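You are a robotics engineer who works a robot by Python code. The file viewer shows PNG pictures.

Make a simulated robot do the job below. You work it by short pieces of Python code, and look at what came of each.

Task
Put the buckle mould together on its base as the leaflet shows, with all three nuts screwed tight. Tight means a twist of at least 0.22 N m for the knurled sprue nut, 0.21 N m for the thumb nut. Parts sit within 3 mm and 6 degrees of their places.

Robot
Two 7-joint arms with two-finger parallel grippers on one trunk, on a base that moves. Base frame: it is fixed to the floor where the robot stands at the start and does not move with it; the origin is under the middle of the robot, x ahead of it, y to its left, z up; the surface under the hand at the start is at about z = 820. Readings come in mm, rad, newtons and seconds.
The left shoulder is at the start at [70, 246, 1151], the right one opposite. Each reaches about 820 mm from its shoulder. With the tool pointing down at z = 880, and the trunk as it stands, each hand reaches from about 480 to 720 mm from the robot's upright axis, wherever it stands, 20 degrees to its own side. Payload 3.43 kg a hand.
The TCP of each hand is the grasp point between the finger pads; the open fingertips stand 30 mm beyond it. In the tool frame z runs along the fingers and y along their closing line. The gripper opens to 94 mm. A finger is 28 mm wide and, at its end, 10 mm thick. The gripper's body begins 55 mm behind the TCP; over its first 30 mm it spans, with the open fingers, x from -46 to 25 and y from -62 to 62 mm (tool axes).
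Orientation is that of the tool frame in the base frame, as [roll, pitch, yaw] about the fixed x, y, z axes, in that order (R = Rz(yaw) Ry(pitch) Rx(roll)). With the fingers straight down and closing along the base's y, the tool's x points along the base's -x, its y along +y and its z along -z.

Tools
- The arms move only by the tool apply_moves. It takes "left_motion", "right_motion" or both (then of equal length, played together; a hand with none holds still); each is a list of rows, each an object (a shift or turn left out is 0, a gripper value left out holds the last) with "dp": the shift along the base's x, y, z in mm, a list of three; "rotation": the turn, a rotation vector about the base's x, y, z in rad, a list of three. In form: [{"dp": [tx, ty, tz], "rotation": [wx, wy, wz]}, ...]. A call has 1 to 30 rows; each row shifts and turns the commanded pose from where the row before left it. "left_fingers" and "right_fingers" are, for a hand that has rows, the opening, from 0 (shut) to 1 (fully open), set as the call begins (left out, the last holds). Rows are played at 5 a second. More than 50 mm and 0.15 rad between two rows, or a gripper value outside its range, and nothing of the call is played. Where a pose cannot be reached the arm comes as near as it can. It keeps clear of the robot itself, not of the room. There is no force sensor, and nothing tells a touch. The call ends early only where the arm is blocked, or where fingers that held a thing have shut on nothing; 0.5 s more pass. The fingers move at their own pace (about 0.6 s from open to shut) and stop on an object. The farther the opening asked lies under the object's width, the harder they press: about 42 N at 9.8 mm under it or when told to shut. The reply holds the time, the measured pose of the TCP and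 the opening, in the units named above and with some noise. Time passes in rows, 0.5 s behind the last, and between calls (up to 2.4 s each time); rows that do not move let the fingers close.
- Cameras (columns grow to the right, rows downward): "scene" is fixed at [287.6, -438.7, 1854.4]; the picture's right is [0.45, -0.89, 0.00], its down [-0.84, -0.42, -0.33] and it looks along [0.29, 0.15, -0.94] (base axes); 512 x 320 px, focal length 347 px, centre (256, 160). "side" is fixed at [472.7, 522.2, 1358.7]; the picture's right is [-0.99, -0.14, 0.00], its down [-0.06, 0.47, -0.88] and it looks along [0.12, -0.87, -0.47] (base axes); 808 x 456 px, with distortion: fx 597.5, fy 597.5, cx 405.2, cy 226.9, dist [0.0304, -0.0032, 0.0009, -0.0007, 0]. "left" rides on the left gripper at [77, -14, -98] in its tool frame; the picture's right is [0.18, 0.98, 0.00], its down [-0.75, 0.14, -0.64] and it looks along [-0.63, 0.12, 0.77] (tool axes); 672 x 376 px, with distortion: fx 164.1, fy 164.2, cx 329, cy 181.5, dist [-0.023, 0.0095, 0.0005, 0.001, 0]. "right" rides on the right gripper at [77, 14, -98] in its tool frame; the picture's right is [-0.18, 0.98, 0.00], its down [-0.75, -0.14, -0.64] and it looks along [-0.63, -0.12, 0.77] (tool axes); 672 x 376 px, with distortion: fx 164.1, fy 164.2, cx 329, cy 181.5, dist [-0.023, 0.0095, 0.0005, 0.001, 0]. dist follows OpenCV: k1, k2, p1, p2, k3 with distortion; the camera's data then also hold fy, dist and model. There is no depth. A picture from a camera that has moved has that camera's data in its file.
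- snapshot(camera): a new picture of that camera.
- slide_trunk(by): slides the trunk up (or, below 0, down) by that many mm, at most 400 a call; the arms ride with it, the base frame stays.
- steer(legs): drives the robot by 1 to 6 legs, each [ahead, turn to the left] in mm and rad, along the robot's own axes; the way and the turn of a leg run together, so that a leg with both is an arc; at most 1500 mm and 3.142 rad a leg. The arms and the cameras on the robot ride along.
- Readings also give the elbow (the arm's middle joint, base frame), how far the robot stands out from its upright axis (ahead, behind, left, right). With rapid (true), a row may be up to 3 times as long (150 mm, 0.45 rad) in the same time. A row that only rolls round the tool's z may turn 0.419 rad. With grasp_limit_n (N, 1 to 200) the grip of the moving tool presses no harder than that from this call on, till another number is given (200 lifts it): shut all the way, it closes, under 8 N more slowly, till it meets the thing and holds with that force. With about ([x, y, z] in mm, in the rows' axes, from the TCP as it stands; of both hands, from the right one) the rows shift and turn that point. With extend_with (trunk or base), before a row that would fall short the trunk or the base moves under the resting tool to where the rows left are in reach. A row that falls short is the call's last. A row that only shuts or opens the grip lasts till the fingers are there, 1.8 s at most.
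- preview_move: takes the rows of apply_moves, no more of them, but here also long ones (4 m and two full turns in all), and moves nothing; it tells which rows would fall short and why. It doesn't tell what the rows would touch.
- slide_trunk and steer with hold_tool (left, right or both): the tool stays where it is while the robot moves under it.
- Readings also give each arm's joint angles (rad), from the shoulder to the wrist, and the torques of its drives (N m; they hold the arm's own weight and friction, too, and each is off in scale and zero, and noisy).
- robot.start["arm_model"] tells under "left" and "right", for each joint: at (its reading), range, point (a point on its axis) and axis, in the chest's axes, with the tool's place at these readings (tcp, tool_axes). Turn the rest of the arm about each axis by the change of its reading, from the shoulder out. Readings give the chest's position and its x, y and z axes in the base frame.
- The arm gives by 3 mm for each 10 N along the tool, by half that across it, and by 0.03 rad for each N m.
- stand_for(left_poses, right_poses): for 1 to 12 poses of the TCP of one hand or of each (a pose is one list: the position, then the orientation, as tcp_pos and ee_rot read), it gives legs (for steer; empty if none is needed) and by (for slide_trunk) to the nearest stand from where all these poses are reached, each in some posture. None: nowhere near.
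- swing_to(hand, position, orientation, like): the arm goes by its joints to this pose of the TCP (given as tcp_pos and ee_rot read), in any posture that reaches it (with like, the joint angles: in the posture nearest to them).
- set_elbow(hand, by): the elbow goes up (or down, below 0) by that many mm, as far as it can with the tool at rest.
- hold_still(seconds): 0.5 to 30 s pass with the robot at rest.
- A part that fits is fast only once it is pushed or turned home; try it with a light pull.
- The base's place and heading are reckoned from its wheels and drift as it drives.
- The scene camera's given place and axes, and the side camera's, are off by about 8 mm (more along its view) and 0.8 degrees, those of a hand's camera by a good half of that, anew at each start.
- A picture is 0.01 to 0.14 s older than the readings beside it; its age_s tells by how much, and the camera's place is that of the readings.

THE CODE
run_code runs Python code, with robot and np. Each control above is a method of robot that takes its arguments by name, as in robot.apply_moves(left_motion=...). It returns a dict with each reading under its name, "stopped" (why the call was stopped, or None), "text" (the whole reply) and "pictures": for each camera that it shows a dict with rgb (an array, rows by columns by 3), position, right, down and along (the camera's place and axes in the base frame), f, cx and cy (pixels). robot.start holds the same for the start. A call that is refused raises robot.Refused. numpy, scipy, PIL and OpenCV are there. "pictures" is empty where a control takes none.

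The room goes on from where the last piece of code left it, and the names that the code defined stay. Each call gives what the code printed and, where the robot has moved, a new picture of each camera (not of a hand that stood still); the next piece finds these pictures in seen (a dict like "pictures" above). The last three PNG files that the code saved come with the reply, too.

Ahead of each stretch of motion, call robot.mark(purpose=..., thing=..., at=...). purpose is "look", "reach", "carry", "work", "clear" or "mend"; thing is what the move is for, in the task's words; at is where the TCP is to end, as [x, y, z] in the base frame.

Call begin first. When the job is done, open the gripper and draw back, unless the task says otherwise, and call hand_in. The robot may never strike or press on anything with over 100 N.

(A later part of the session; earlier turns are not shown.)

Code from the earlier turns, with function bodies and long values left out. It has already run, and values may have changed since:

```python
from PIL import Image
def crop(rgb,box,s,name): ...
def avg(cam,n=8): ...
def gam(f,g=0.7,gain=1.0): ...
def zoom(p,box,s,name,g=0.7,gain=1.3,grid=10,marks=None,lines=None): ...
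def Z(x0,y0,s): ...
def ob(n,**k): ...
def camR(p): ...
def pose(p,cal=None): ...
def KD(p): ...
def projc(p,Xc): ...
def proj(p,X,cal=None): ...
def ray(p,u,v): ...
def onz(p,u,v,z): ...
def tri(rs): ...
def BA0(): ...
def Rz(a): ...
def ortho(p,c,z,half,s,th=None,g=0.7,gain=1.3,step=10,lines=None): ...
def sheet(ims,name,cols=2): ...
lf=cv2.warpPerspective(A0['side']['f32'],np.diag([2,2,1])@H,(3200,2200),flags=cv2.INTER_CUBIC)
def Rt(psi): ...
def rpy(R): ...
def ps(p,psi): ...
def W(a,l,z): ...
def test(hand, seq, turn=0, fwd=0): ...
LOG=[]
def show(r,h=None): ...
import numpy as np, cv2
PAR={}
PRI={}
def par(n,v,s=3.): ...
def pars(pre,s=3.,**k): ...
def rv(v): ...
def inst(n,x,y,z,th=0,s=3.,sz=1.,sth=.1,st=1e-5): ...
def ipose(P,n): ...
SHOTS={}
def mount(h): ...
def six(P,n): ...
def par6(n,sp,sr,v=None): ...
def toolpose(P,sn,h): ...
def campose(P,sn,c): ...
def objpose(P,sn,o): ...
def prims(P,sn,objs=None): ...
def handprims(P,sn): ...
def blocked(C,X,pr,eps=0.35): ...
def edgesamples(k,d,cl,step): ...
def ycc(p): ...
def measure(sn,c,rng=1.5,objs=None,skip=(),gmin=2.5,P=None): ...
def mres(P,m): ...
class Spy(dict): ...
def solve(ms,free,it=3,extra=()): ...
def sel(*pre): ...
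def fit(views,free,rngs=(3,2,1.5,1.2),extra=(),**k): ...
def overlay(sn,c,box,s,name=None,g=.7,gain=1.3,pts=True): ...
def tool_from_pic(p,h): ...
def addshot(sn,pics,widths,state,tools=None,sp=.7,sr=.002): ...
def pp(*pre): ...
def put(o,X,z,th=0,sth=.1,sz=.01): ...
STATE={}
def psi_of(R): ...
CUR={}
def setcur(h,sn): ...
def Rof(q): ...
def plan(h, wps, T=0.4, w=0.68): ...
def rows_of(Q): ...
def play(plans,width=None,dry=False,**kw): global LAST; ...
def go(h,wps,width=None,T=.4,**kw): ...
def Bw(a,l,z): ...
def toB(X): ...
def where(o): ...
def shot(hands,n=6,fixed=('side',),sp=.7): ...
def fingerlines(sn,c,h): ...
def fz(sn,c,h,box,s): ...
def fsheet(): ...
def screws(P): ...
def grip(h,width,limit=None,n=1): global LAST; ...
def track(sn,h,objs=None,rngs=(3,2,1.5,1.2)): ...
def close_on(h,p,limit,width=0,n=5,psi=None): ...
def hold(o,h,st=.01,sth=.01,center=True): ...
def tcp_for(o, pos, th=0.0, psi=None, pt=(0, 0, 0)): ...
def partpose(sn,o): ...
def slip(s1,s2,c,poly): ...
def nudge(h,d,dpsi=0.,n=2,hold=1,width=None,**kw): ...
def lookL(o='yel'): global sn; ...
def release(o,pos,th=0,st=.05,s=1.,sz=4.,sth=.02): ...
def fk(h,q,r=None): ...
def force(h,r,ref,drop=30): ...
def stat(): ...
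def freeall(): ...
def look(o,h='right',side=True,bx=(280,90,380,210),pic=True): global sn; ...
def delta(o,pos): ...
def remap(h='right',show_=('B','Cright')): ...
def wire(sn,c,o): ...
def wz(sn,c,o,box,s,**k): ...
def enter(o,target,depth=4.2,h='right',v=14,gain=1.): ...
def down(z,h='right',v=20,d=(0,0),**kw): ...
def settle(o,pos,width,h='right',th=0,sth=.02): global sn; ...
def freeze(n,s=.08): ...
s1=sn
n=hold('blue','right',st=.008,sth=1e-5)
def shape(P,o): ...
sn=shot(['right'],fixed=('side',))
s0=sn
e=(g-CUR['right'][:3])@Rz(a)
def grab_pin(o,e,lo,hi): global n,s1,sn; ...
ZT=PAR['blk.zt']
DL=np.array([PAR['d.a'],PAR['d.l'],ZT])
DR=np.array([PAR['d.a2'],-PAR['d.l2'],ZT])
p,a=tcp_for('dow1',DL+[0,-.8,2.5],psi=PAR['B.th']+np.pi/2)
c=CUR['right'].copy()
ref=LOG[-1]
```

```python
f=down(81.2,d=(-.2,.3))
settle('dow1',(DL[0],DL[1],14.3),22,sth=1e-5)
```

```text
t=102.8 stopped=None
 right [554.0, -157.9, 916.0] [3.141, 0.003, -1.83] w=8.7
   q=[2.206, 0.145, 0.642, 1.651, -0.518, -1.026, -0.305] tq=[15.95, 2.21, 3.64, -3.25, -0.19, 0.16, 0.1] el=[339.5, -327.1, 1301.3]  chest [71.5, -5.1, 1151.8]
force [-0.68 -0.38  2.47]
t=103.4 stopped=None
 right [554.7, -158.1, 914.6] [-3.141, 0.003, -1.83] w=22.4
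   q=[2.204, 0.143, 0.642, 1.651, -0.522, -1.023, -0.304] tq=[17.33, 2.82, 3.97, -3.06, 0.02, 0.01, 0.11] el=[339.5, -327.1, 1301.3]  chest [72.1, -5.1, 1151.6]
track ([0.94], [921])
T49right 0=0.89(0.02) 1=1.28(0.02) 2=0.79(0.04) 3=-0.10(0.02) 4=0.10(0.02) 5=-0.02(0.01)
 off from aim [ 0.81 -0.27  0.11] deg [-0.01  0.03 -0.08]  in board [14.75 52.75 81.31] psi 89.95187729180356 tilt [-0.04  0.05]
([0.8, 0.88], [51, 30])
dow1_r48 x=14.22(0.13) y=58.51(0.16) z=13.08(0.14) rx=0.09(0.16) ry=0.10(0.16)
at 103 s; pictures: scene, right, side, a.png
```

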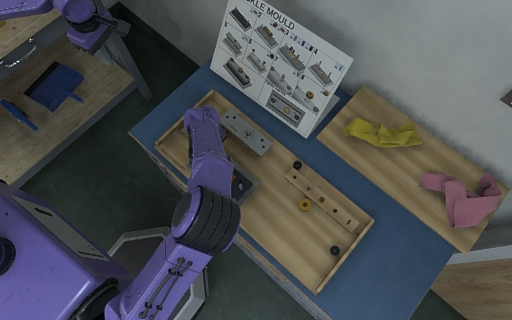

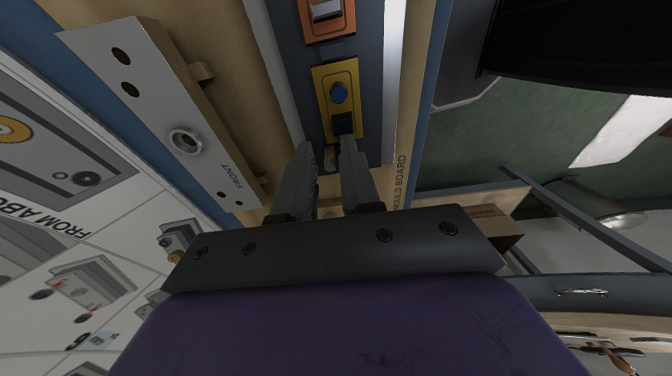

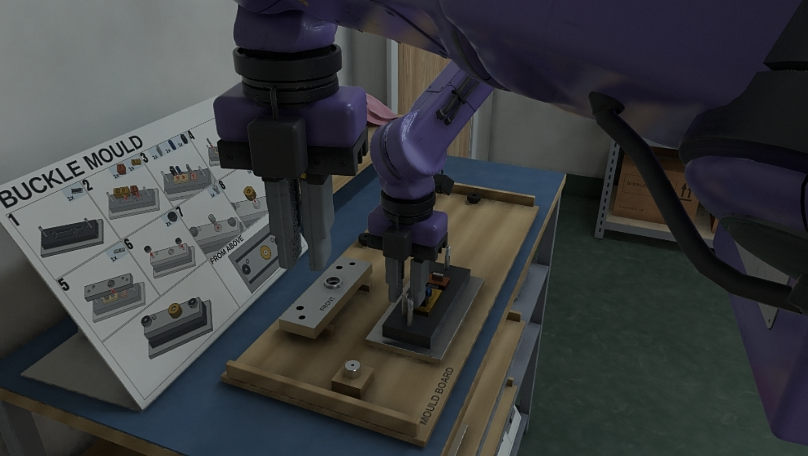

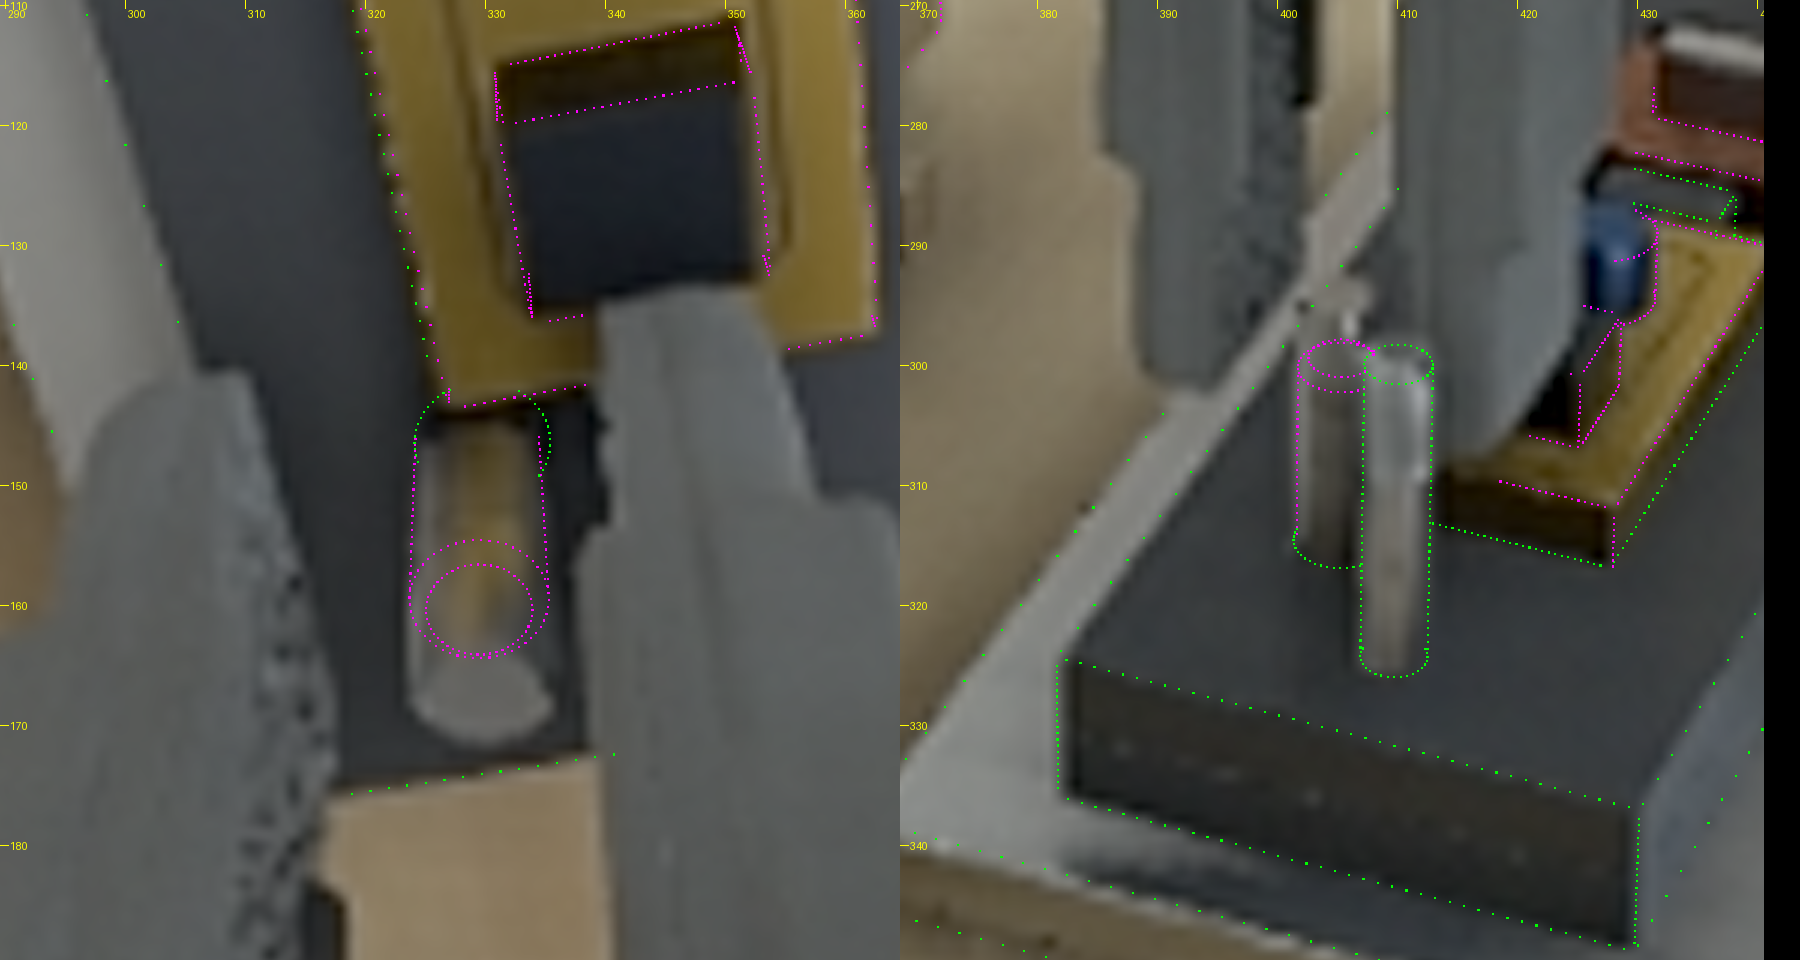

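```python
nd=STATE['dow1'][1]; PAR[nd+'.z']=22; PRI[nd+'.z']=(22,3)
print(fit([(sn,'right',['dow1']),(sn,'side',['dow1'])],sel(nd),rngs=(2,1.5,1.2))); pp(nd)
def circles(s,c,C,r,zs,half,sc,**k):
    Rc,tc=campose(PAR,s,c); p=SHOTS[s]['pics'][c]; th=np.linspace(0,2*np.pi,50); L=[]
    for z,col in zip(zs,[(0,255,0),(255,0,0),(0,200,255),(255,255,0)]):
        L.append((list(projc(p,(np.array([Bw(C[0]+r*np.cos(t),C[1]+r*np.sin(t),z) for t in th])-tc)@Rc)),col))
    u,v=np.mean(L[0][0],0); box=(int(u)-half,int(v)-half,int(u)+half,int(v)+half)
    return [zoom(p,box,sc,None,lines=L,**k),zoom(p,box,sc,None,**k)]
for s in['21','22']: fit([(s,'right',['static'])],sel('T'+s+'right'),rngs=(1.5,1.2))
sheet(sum([circles(s,'right',DR,5.3,[ZT,ZT-10,ZT-14,ZT-18],13,20,g=.8,gain=4) for s in['22','43']],[]),'a.png')
sheet([overlay(sn,'right',(305,135,355,180),16),overlay(sn,'side',(385,280,430,325),16)],'b.png')
sheet([Image.fromarray(gam(lf[1450:2100,300:1400],0.9,1.7)),Image.fromarray(gam(lf[850:1500,100:1600],0.9,1.7))],'c.png',1)
```

```text
([0.56, 0.32], [65, 41])
dow1_r48 x=14.24(0.11) y=59.31(0.14) z=22.07(0.09) rx=-0.03(0.16) ry=0.06(0.14)
at 103 s; pictures: a.png, b.png, c.png
```

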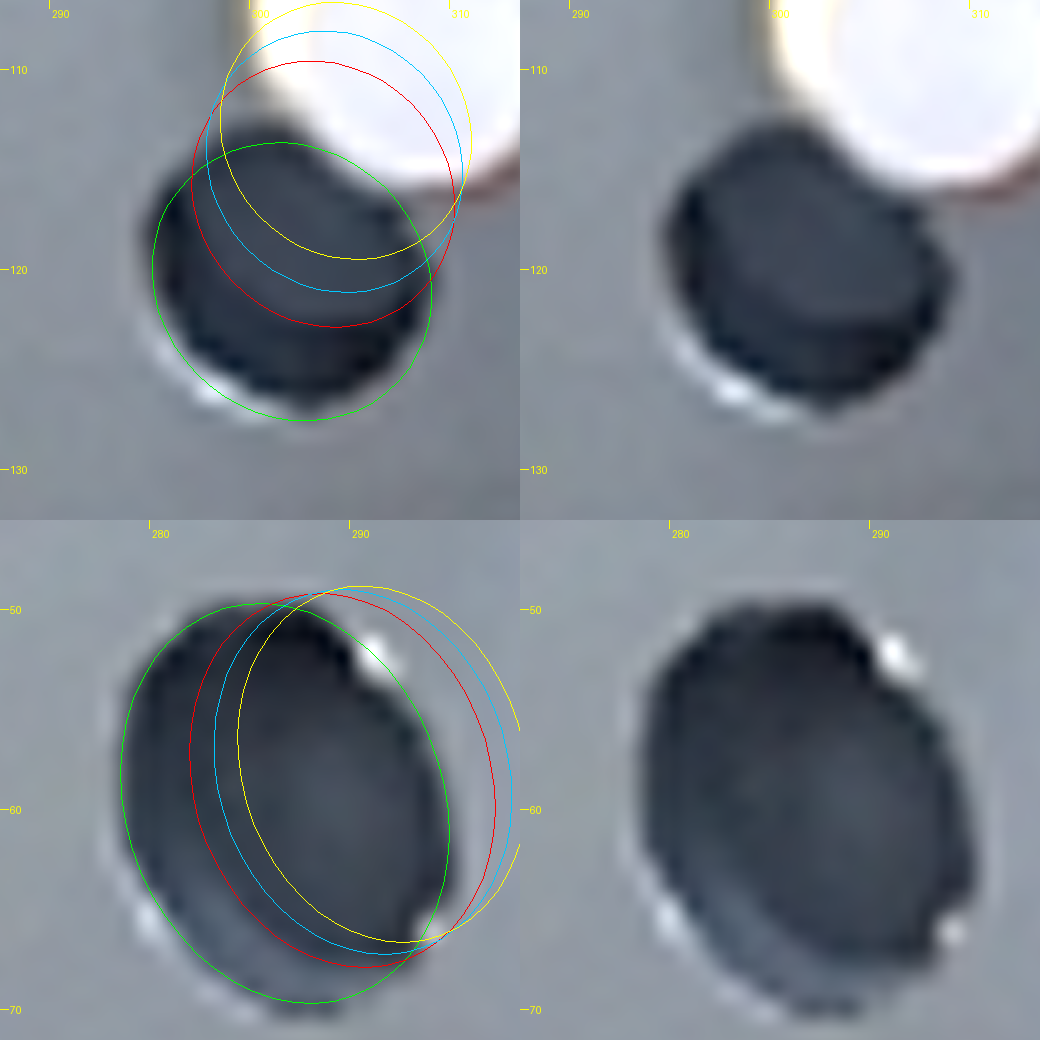

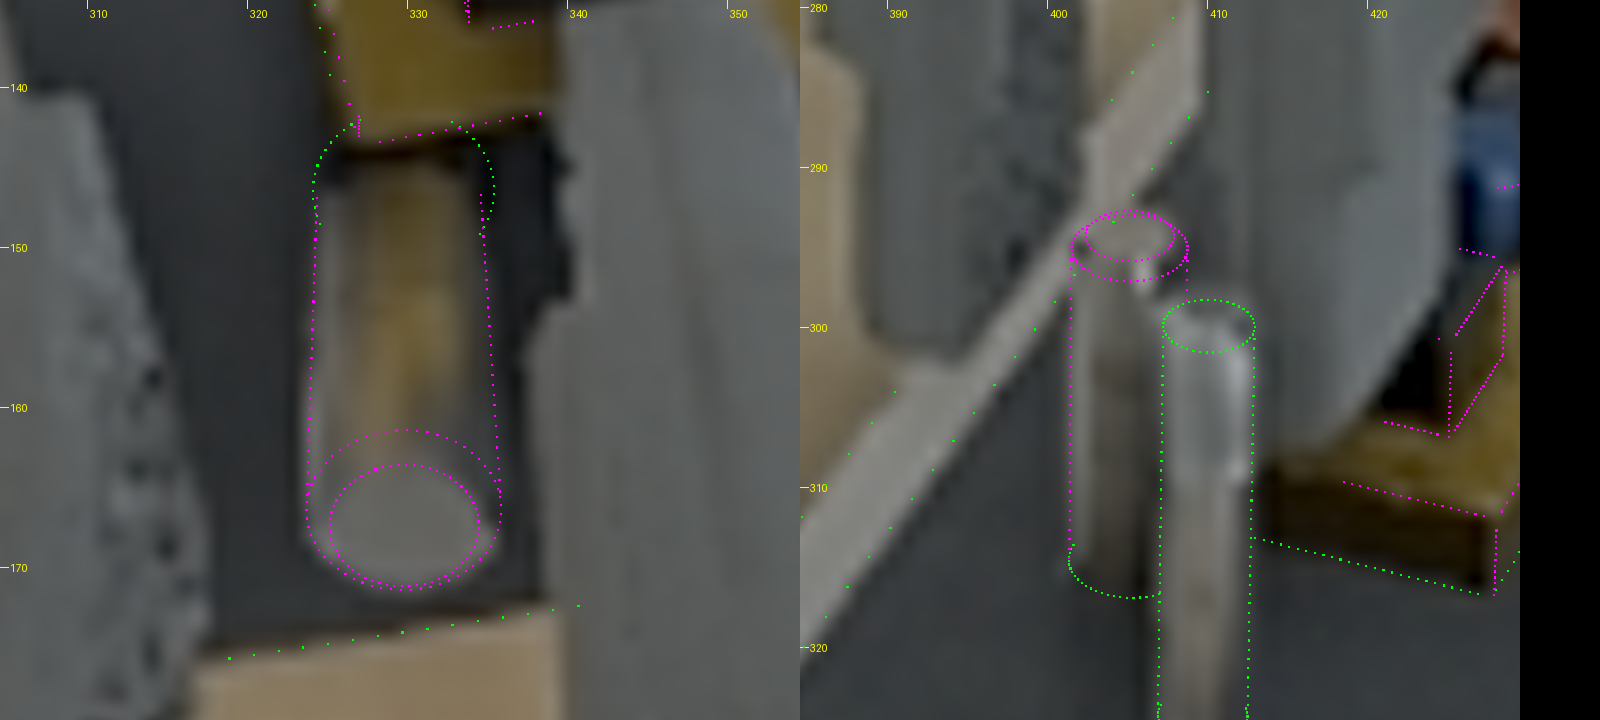

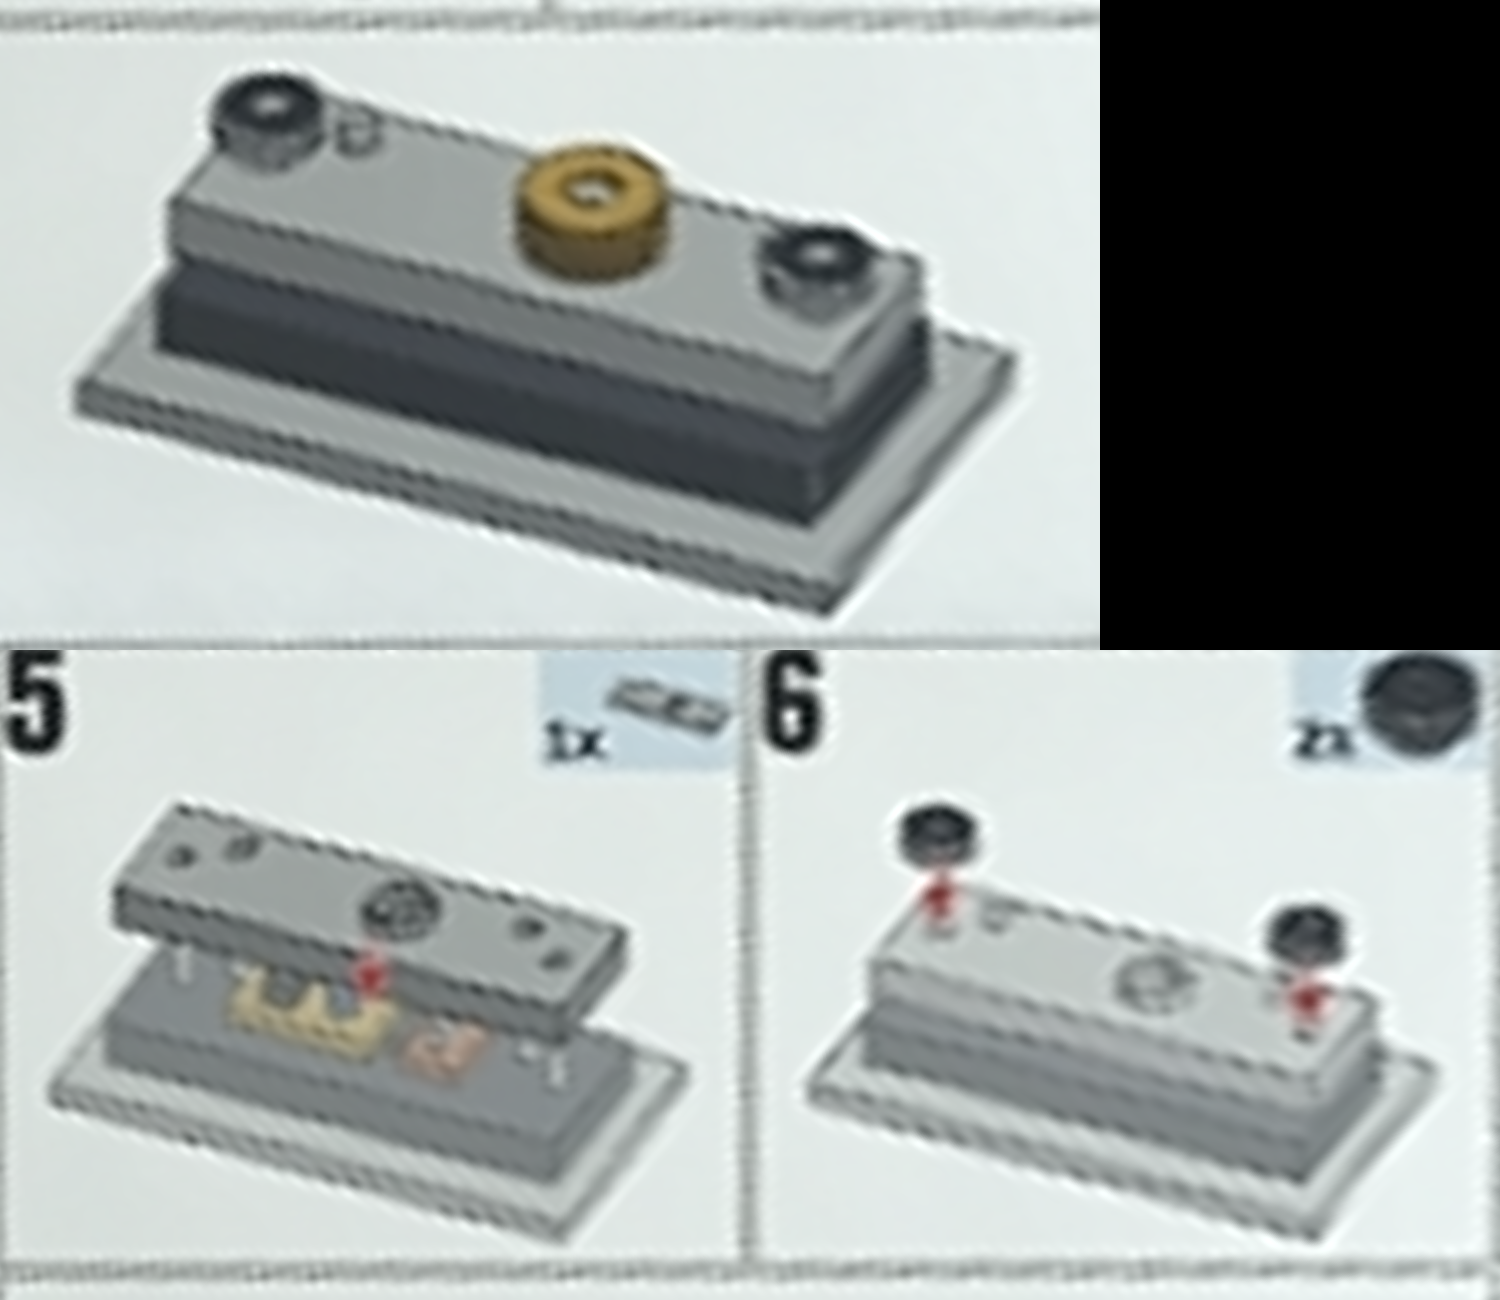

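```python
import inspect
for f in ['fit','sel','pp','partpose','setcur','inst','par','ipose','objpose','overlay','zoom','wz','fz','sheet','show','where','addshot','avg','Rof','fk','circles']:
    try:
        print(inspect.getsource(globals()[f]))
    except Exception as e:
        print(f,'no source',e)
print(LAST['text'])
from PIL import Image
Image.fromarray(robot.snapshot(camera='side')['pictures']['side']['rgb']).resize((1616,912),Image.LANCZOS).save('s.png')
Image.fromarray(robot.snapshot(camera='right')['pictures']['right']['rgb']).resize((1344,752),Image.LANCZOS).save('r.png')
Image.fromarray(robot.snapshot(camera='scene')['pictures']['scene']['rgb']).resize((1536,960),Image.LANCZOS).save('c.png')
```

```text
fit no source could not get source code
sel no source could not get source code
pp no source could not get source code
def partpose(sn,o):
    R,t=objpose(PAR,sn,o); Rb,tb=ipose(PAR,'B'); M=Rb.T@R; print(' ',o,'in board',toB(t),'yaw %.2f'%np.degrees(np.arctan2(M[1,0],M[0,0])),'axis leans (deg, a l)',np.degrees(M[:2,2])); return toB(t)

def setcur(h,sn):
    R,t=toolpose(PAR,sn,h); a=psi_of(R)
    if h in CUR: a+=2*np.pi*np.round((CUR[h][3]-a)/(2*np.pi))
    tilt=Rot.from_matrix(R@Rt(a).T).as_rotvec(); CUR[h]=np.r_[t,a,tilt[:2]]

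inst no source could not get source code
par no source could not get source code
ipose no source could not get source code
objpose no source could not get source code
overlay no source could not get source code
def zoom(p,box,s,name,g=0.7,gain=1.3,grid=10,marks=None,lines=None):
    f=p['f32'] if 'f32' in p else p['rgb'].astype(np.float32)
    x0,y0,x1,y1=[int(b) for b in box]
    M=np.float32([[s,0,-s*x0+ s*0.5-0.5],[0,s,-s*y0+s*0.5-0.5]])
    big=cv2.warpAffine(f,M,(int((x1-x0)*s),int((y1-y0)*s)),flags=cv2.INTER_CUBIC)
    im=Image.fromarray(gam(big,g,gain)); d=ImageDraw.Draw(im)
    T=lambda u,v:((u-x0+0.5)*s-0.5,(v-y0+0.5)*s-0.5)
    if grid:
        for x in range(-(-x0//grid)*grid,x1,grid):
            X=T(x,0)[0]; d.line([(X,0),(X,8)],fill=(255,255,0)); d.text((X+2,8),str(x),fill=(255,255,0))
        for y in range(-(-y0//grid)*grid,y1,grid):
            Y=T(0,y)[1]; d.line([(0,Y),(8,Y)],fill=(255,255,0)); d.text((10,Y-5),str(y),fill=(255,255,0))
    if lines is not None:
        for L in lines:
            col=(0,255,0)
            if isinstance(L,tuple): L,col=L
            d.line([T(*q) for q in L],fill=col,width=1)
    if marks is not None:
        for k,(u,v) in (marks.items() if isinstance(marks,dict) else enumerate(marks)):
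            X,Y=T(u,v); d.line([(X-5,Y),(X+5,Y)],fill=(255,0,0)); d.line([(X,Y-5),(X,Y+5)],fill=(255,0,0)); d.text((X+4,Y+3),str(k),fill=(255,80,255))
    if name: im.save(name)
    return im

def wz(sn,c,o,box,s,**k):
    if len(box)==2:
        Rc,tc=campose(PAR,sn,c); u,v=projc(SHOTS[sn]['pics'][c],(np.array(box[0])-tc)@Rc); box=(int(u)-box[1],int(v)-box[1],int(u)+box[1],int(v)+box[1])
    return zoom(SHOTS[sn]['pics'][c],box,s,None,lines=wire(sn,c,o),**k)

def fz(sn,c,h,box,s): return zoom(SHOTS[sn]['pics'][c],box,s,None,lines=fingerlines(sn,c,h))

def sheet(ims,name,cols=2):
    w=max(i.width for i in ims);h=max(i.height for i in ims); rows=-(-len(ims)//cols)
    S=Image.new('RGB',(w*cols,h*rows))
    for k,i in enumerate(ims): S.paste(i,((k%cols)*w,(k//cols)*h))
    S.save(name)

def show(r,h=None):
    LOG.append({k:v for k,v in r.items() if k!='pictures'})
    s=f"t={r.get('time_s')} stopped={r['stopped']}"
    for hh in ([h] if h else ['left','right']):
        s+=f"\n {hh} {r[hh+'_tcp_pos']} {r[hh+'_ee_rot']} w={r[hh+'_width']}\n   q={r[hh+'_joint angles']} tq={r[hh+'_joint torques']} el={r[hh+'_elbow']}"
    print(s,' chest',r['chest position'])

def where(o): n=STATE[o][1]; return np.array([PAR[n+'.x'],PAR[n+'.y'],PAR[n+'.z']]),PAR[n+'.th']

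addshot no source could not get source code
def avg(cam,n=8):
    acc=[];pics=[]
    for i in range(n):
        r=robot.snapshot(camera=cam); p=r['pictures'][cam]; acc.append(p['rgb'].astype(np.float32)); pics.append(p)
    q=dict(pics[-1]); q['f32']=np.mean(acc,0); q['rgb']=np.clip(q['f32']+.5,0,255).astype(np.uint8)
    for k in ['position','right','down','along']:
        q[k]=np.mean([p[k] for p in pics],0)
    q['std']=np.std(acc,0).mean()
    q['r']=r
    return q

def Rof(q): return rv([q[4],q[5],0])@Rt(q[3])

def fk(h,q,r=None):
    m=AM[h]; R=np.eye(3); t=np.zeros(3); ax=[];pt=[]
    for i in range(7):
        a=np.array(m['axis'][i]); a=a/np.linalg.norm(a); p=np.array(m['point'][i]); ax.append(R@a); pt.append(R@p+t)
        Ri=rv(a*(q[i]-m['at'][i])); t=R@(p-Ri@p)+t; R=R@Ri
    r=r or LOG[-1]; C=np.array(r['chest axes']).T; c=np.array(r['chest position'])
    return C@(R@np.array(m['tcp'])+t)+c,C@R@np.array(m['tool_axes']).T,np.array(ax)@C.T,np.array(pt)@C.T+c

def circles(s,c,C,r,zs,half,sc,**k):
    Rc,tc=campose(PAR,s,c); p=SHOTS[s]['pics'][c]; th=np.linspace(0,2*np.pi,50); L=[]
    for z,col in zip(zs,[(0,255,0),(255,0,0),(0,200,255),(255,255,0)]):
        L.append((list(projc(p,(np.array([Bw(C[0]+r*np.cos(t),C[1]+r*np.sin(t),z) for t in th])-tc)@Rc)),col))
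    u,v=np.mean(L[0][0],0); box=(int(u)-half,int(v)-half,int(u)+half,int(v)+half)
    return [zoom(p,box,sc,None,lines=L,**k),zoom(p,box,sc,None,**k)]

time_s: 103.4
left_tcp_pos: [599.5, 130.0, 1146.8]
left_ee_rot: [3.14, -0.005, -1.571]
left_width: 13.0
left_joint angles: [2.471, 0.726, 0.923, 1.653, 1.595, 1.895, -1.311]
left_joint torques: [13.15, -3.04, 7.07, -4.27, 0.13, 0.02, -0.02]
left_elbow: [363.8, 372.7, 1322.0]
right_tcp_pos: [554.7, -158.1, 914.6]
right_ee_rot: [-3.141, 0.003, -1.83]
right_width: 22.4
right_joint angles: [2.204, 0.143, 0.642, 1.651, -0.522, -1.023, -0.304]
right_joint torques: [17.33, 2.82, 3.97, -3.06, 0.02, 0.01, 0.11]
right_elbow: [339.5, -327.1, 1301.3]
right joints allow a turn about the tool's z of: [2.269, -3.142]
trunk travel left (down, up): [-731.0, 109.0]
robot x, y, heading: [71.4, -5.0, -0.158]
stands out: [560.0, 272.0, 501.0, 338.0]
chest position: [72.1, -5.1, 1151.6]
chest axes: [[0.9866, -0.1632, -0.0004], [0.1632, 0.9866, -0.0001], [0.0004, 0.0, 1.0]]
at 103 s; pictures: s.png, r.png, c.png
```

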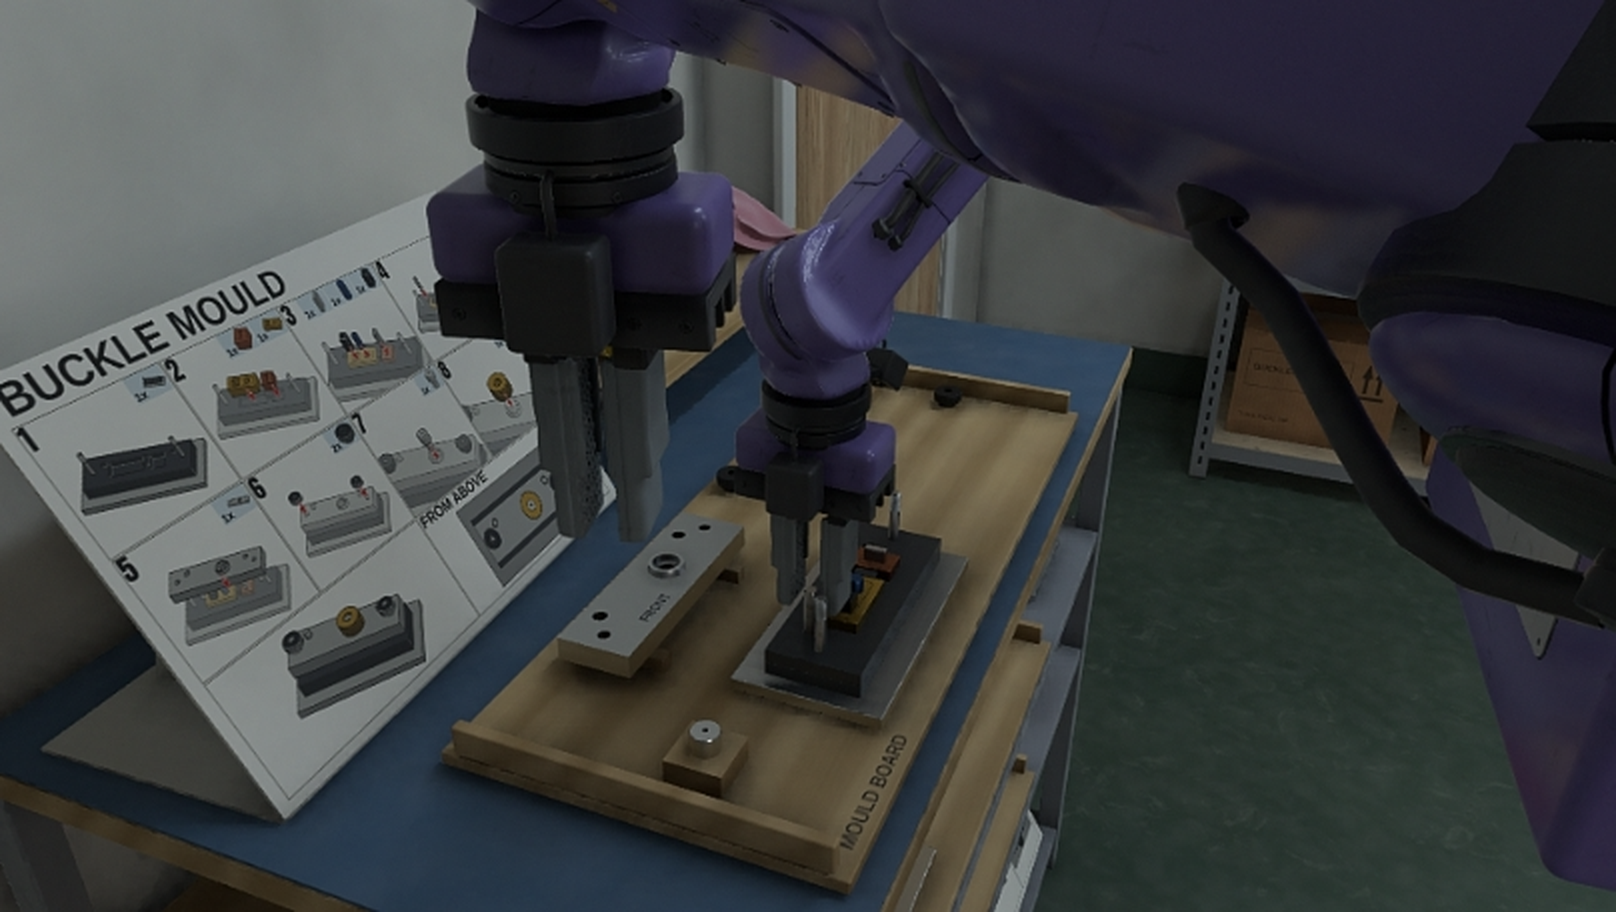

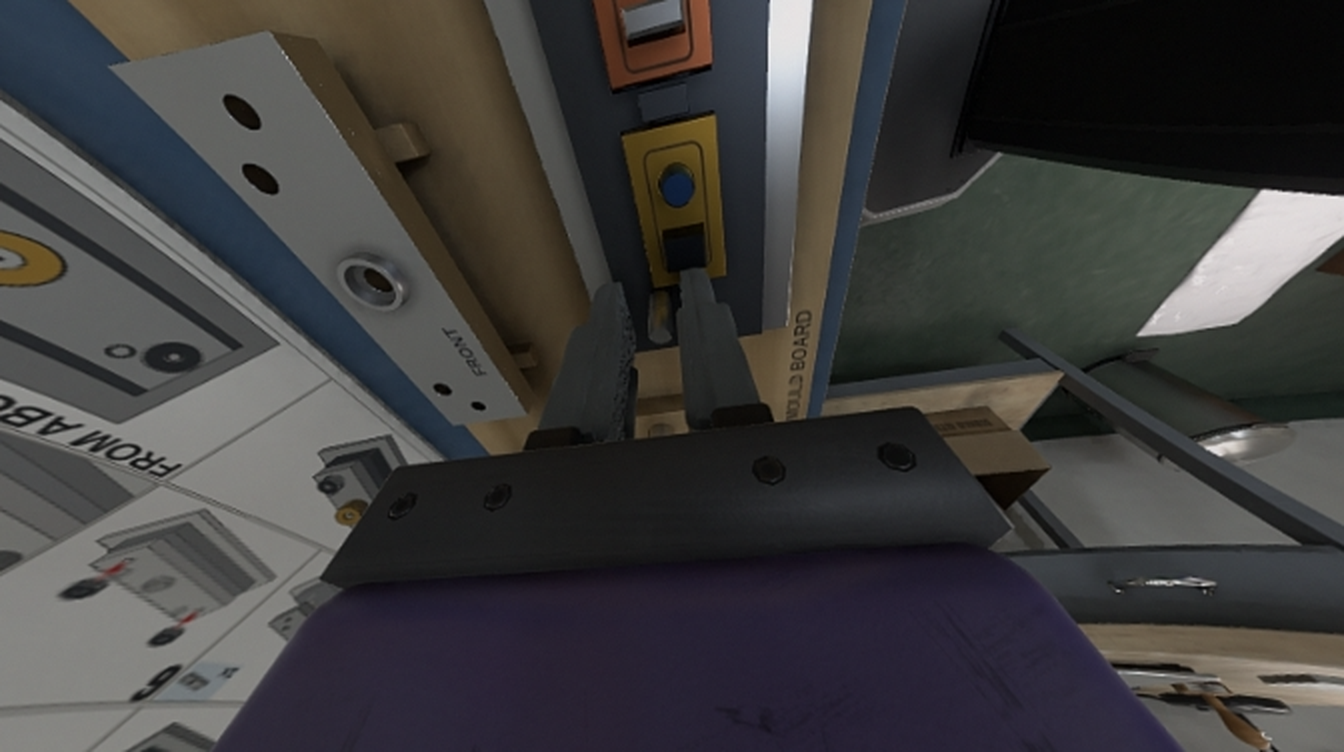

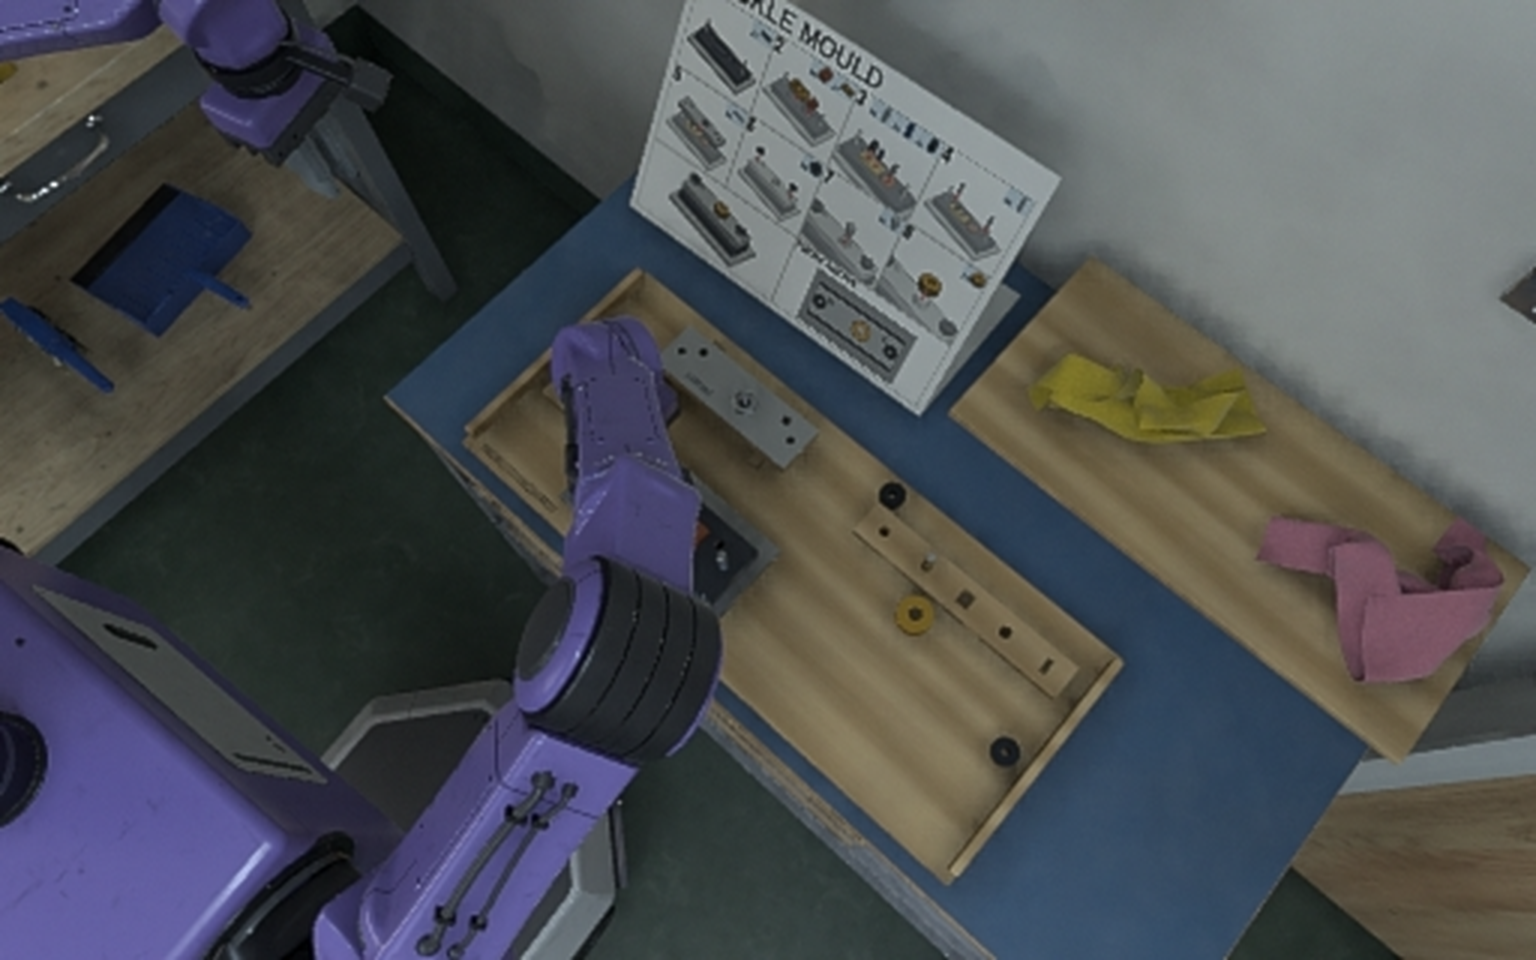

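```python
p,_=where('dow2'); print(p)
a=PAR['B.th']+np.pi/2
g=Bw(p[0],p[1]+5.3,61.5)
robot.mark(purpose='reach',thing='second dowel',at=[float(x) for x in g])
c=toB(CUR['right'][:3])
wps=[(Bw(c[0],c[1],118),a,90),(Bw(c[0]+40,c[1]-40,125),a,200),(Bw(p[0],p[1]+5.3,112),a,220),(g+[0,0,22],a,90),(g,a,45)]
r=go('right',wps,width=25)
if r:
    sn=shot(['right']); track(sn,'right',[x for x in stat() if x!='dow2'])
    print(fit([(sn,'right',['dow2']),(sn,'side',['dow2'])],sel('dow2_0'))); pp('dow2_0')
    sheet([overlay(sn,'right',(280,90,380,210),8),overlay(sn,'side',(Bw(*p)+[0,0,25],(36,40)),12)],'a.png')
    p,_=where('dow2'); g=Bw(p[0],p[1]+5.3,61.5); e=(g-CUR['right'][:3])@Rz(CUR['right'][3]); print(p,e)
```

```text
[ 140.24 -225.55    0.  ]
t=106.9 stopped=None
 right [606.5, -454.6, 895.0] [3.141, 0.003, -1.83] w=25.2
   q=[2.021, 0.604, 0.522, 1.22, -0.522, -1.239, -0.915] tq=[19.03, -4.47, 4.39, -3.36, -0.1, 0.07, 0.09] el=[305.9, -445.9, 1234.8]  chest [72.4, -5.6, 1149.1]
track ([0.54], [244])
T50right 0=0.05(0.04) 1=1.37(0.05) 2=0.25(0.08) 3=0.01(0.05) 4=-0.05(0.03) 5=-0.02(0.03)
 off from aim [-0.52 -1.16  0.43] deg [-0.09  0.13  0.11]  in board [ 140.03 -221.5    61.93] psi 89.91148556456302 tilt [0.13 0.11]
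([0.51, 0.79], [73, 30])
dow2_0 x=140.27(0.09) y=-225.47(0.11) z=-0.00(0.01) rx=0.03(0.11) ry=0.03(0.11)
[ 140.27 -225.47   -0.  ] [ 1.33 -0.24 -0.43]
at 107 s; pictures: scene, right, side, a.png
```

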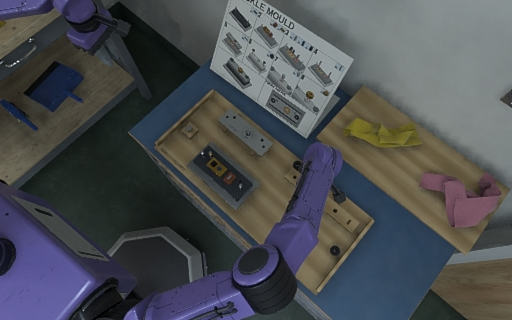

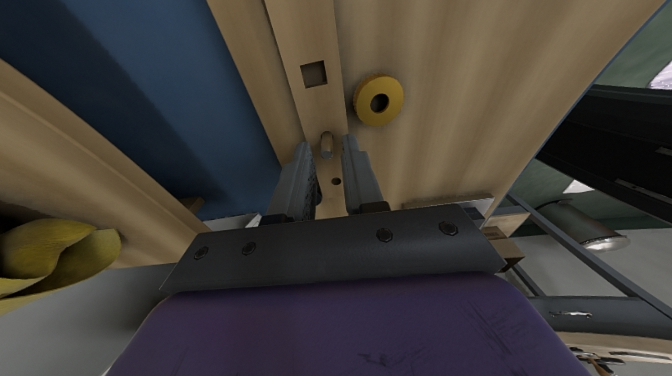

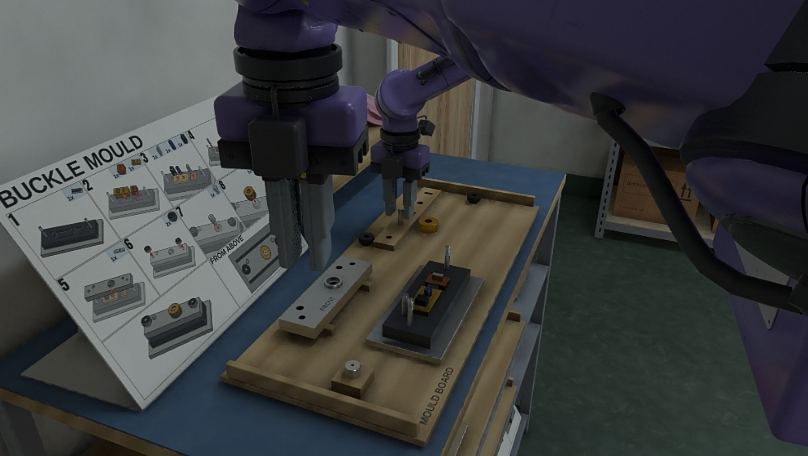

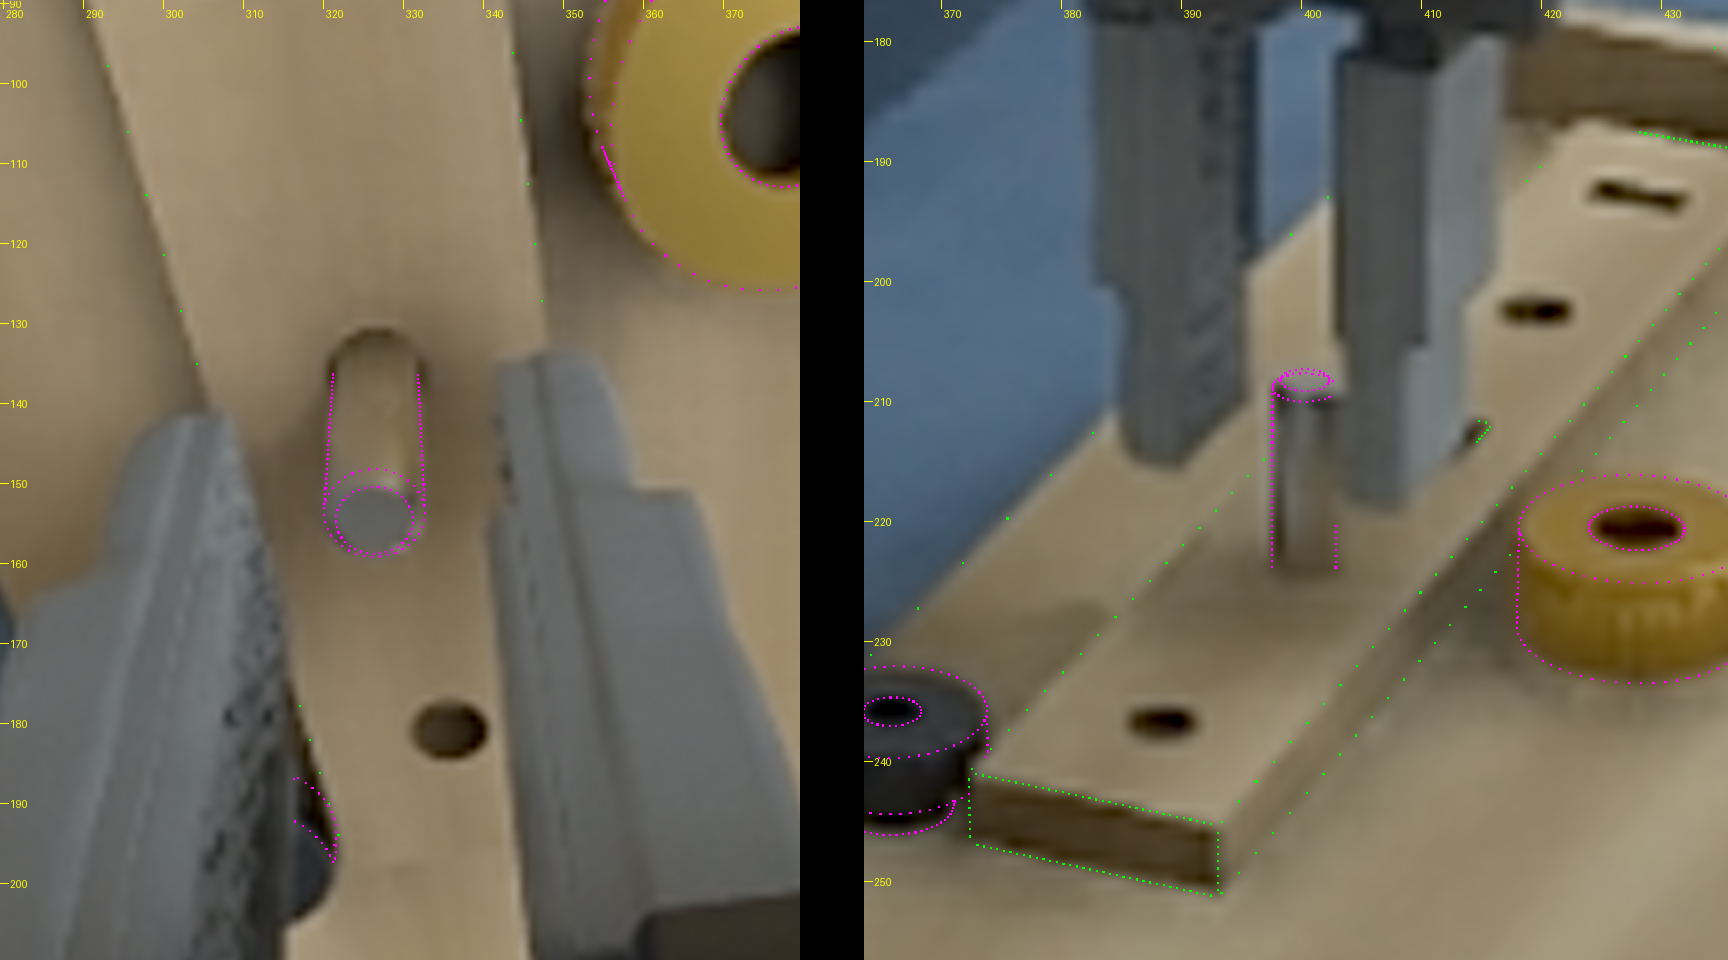

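```python
grab_pin('dow2',e,7,11)
sheet([overlay(sn,'right',(280,90,380,210),8),overlay(sn,'side',(Bw(*p)+[0,0,25],(36,40)),12)],'a.png')
print(tcp_for('dow2',(DR[0],DR[1],ZT+4),psi=a), DR)
```

```text
t=107.9 stopped=None
 right [606.1, -453.5, 895.1] [-3.141, 0.002, -1.83] w=8.5
   q=[2.021, 0.6, 0.522, 1.218, -0.522, -1.239, -0.913] tq=[19.35, -5.03, 4.46, -2.78, 0.32, 0.1, 0.11] el=[306.8, -449.5, 1232.7]  chest [72.2, -5.6, 1149.1]
track ([0.51], [227])
T51right 0=0.24(0.04) 1=0.08(0.06) 2=0.96(0.09) 3=-0.03(0.06) 4=0.08(0.04) 5=0.03(0.03)
 off from aim [ 0.24  0.44 -0.14] deg [ 0.08 -0.25  0.05]  in board [ 140.3  -220.21   61.53] psi 89.98794509989114 tilt [-0.12  0.16]
held [ -5.09  -0.11 -61.54] -89.98801775299856
(array([ 526.69, -261.02,  931.62]), np.float64(1.3131394463101036)) [ 13.83 -59.03  32.3 ]
at 108 s; pictures: scene, right, side, a.png
```

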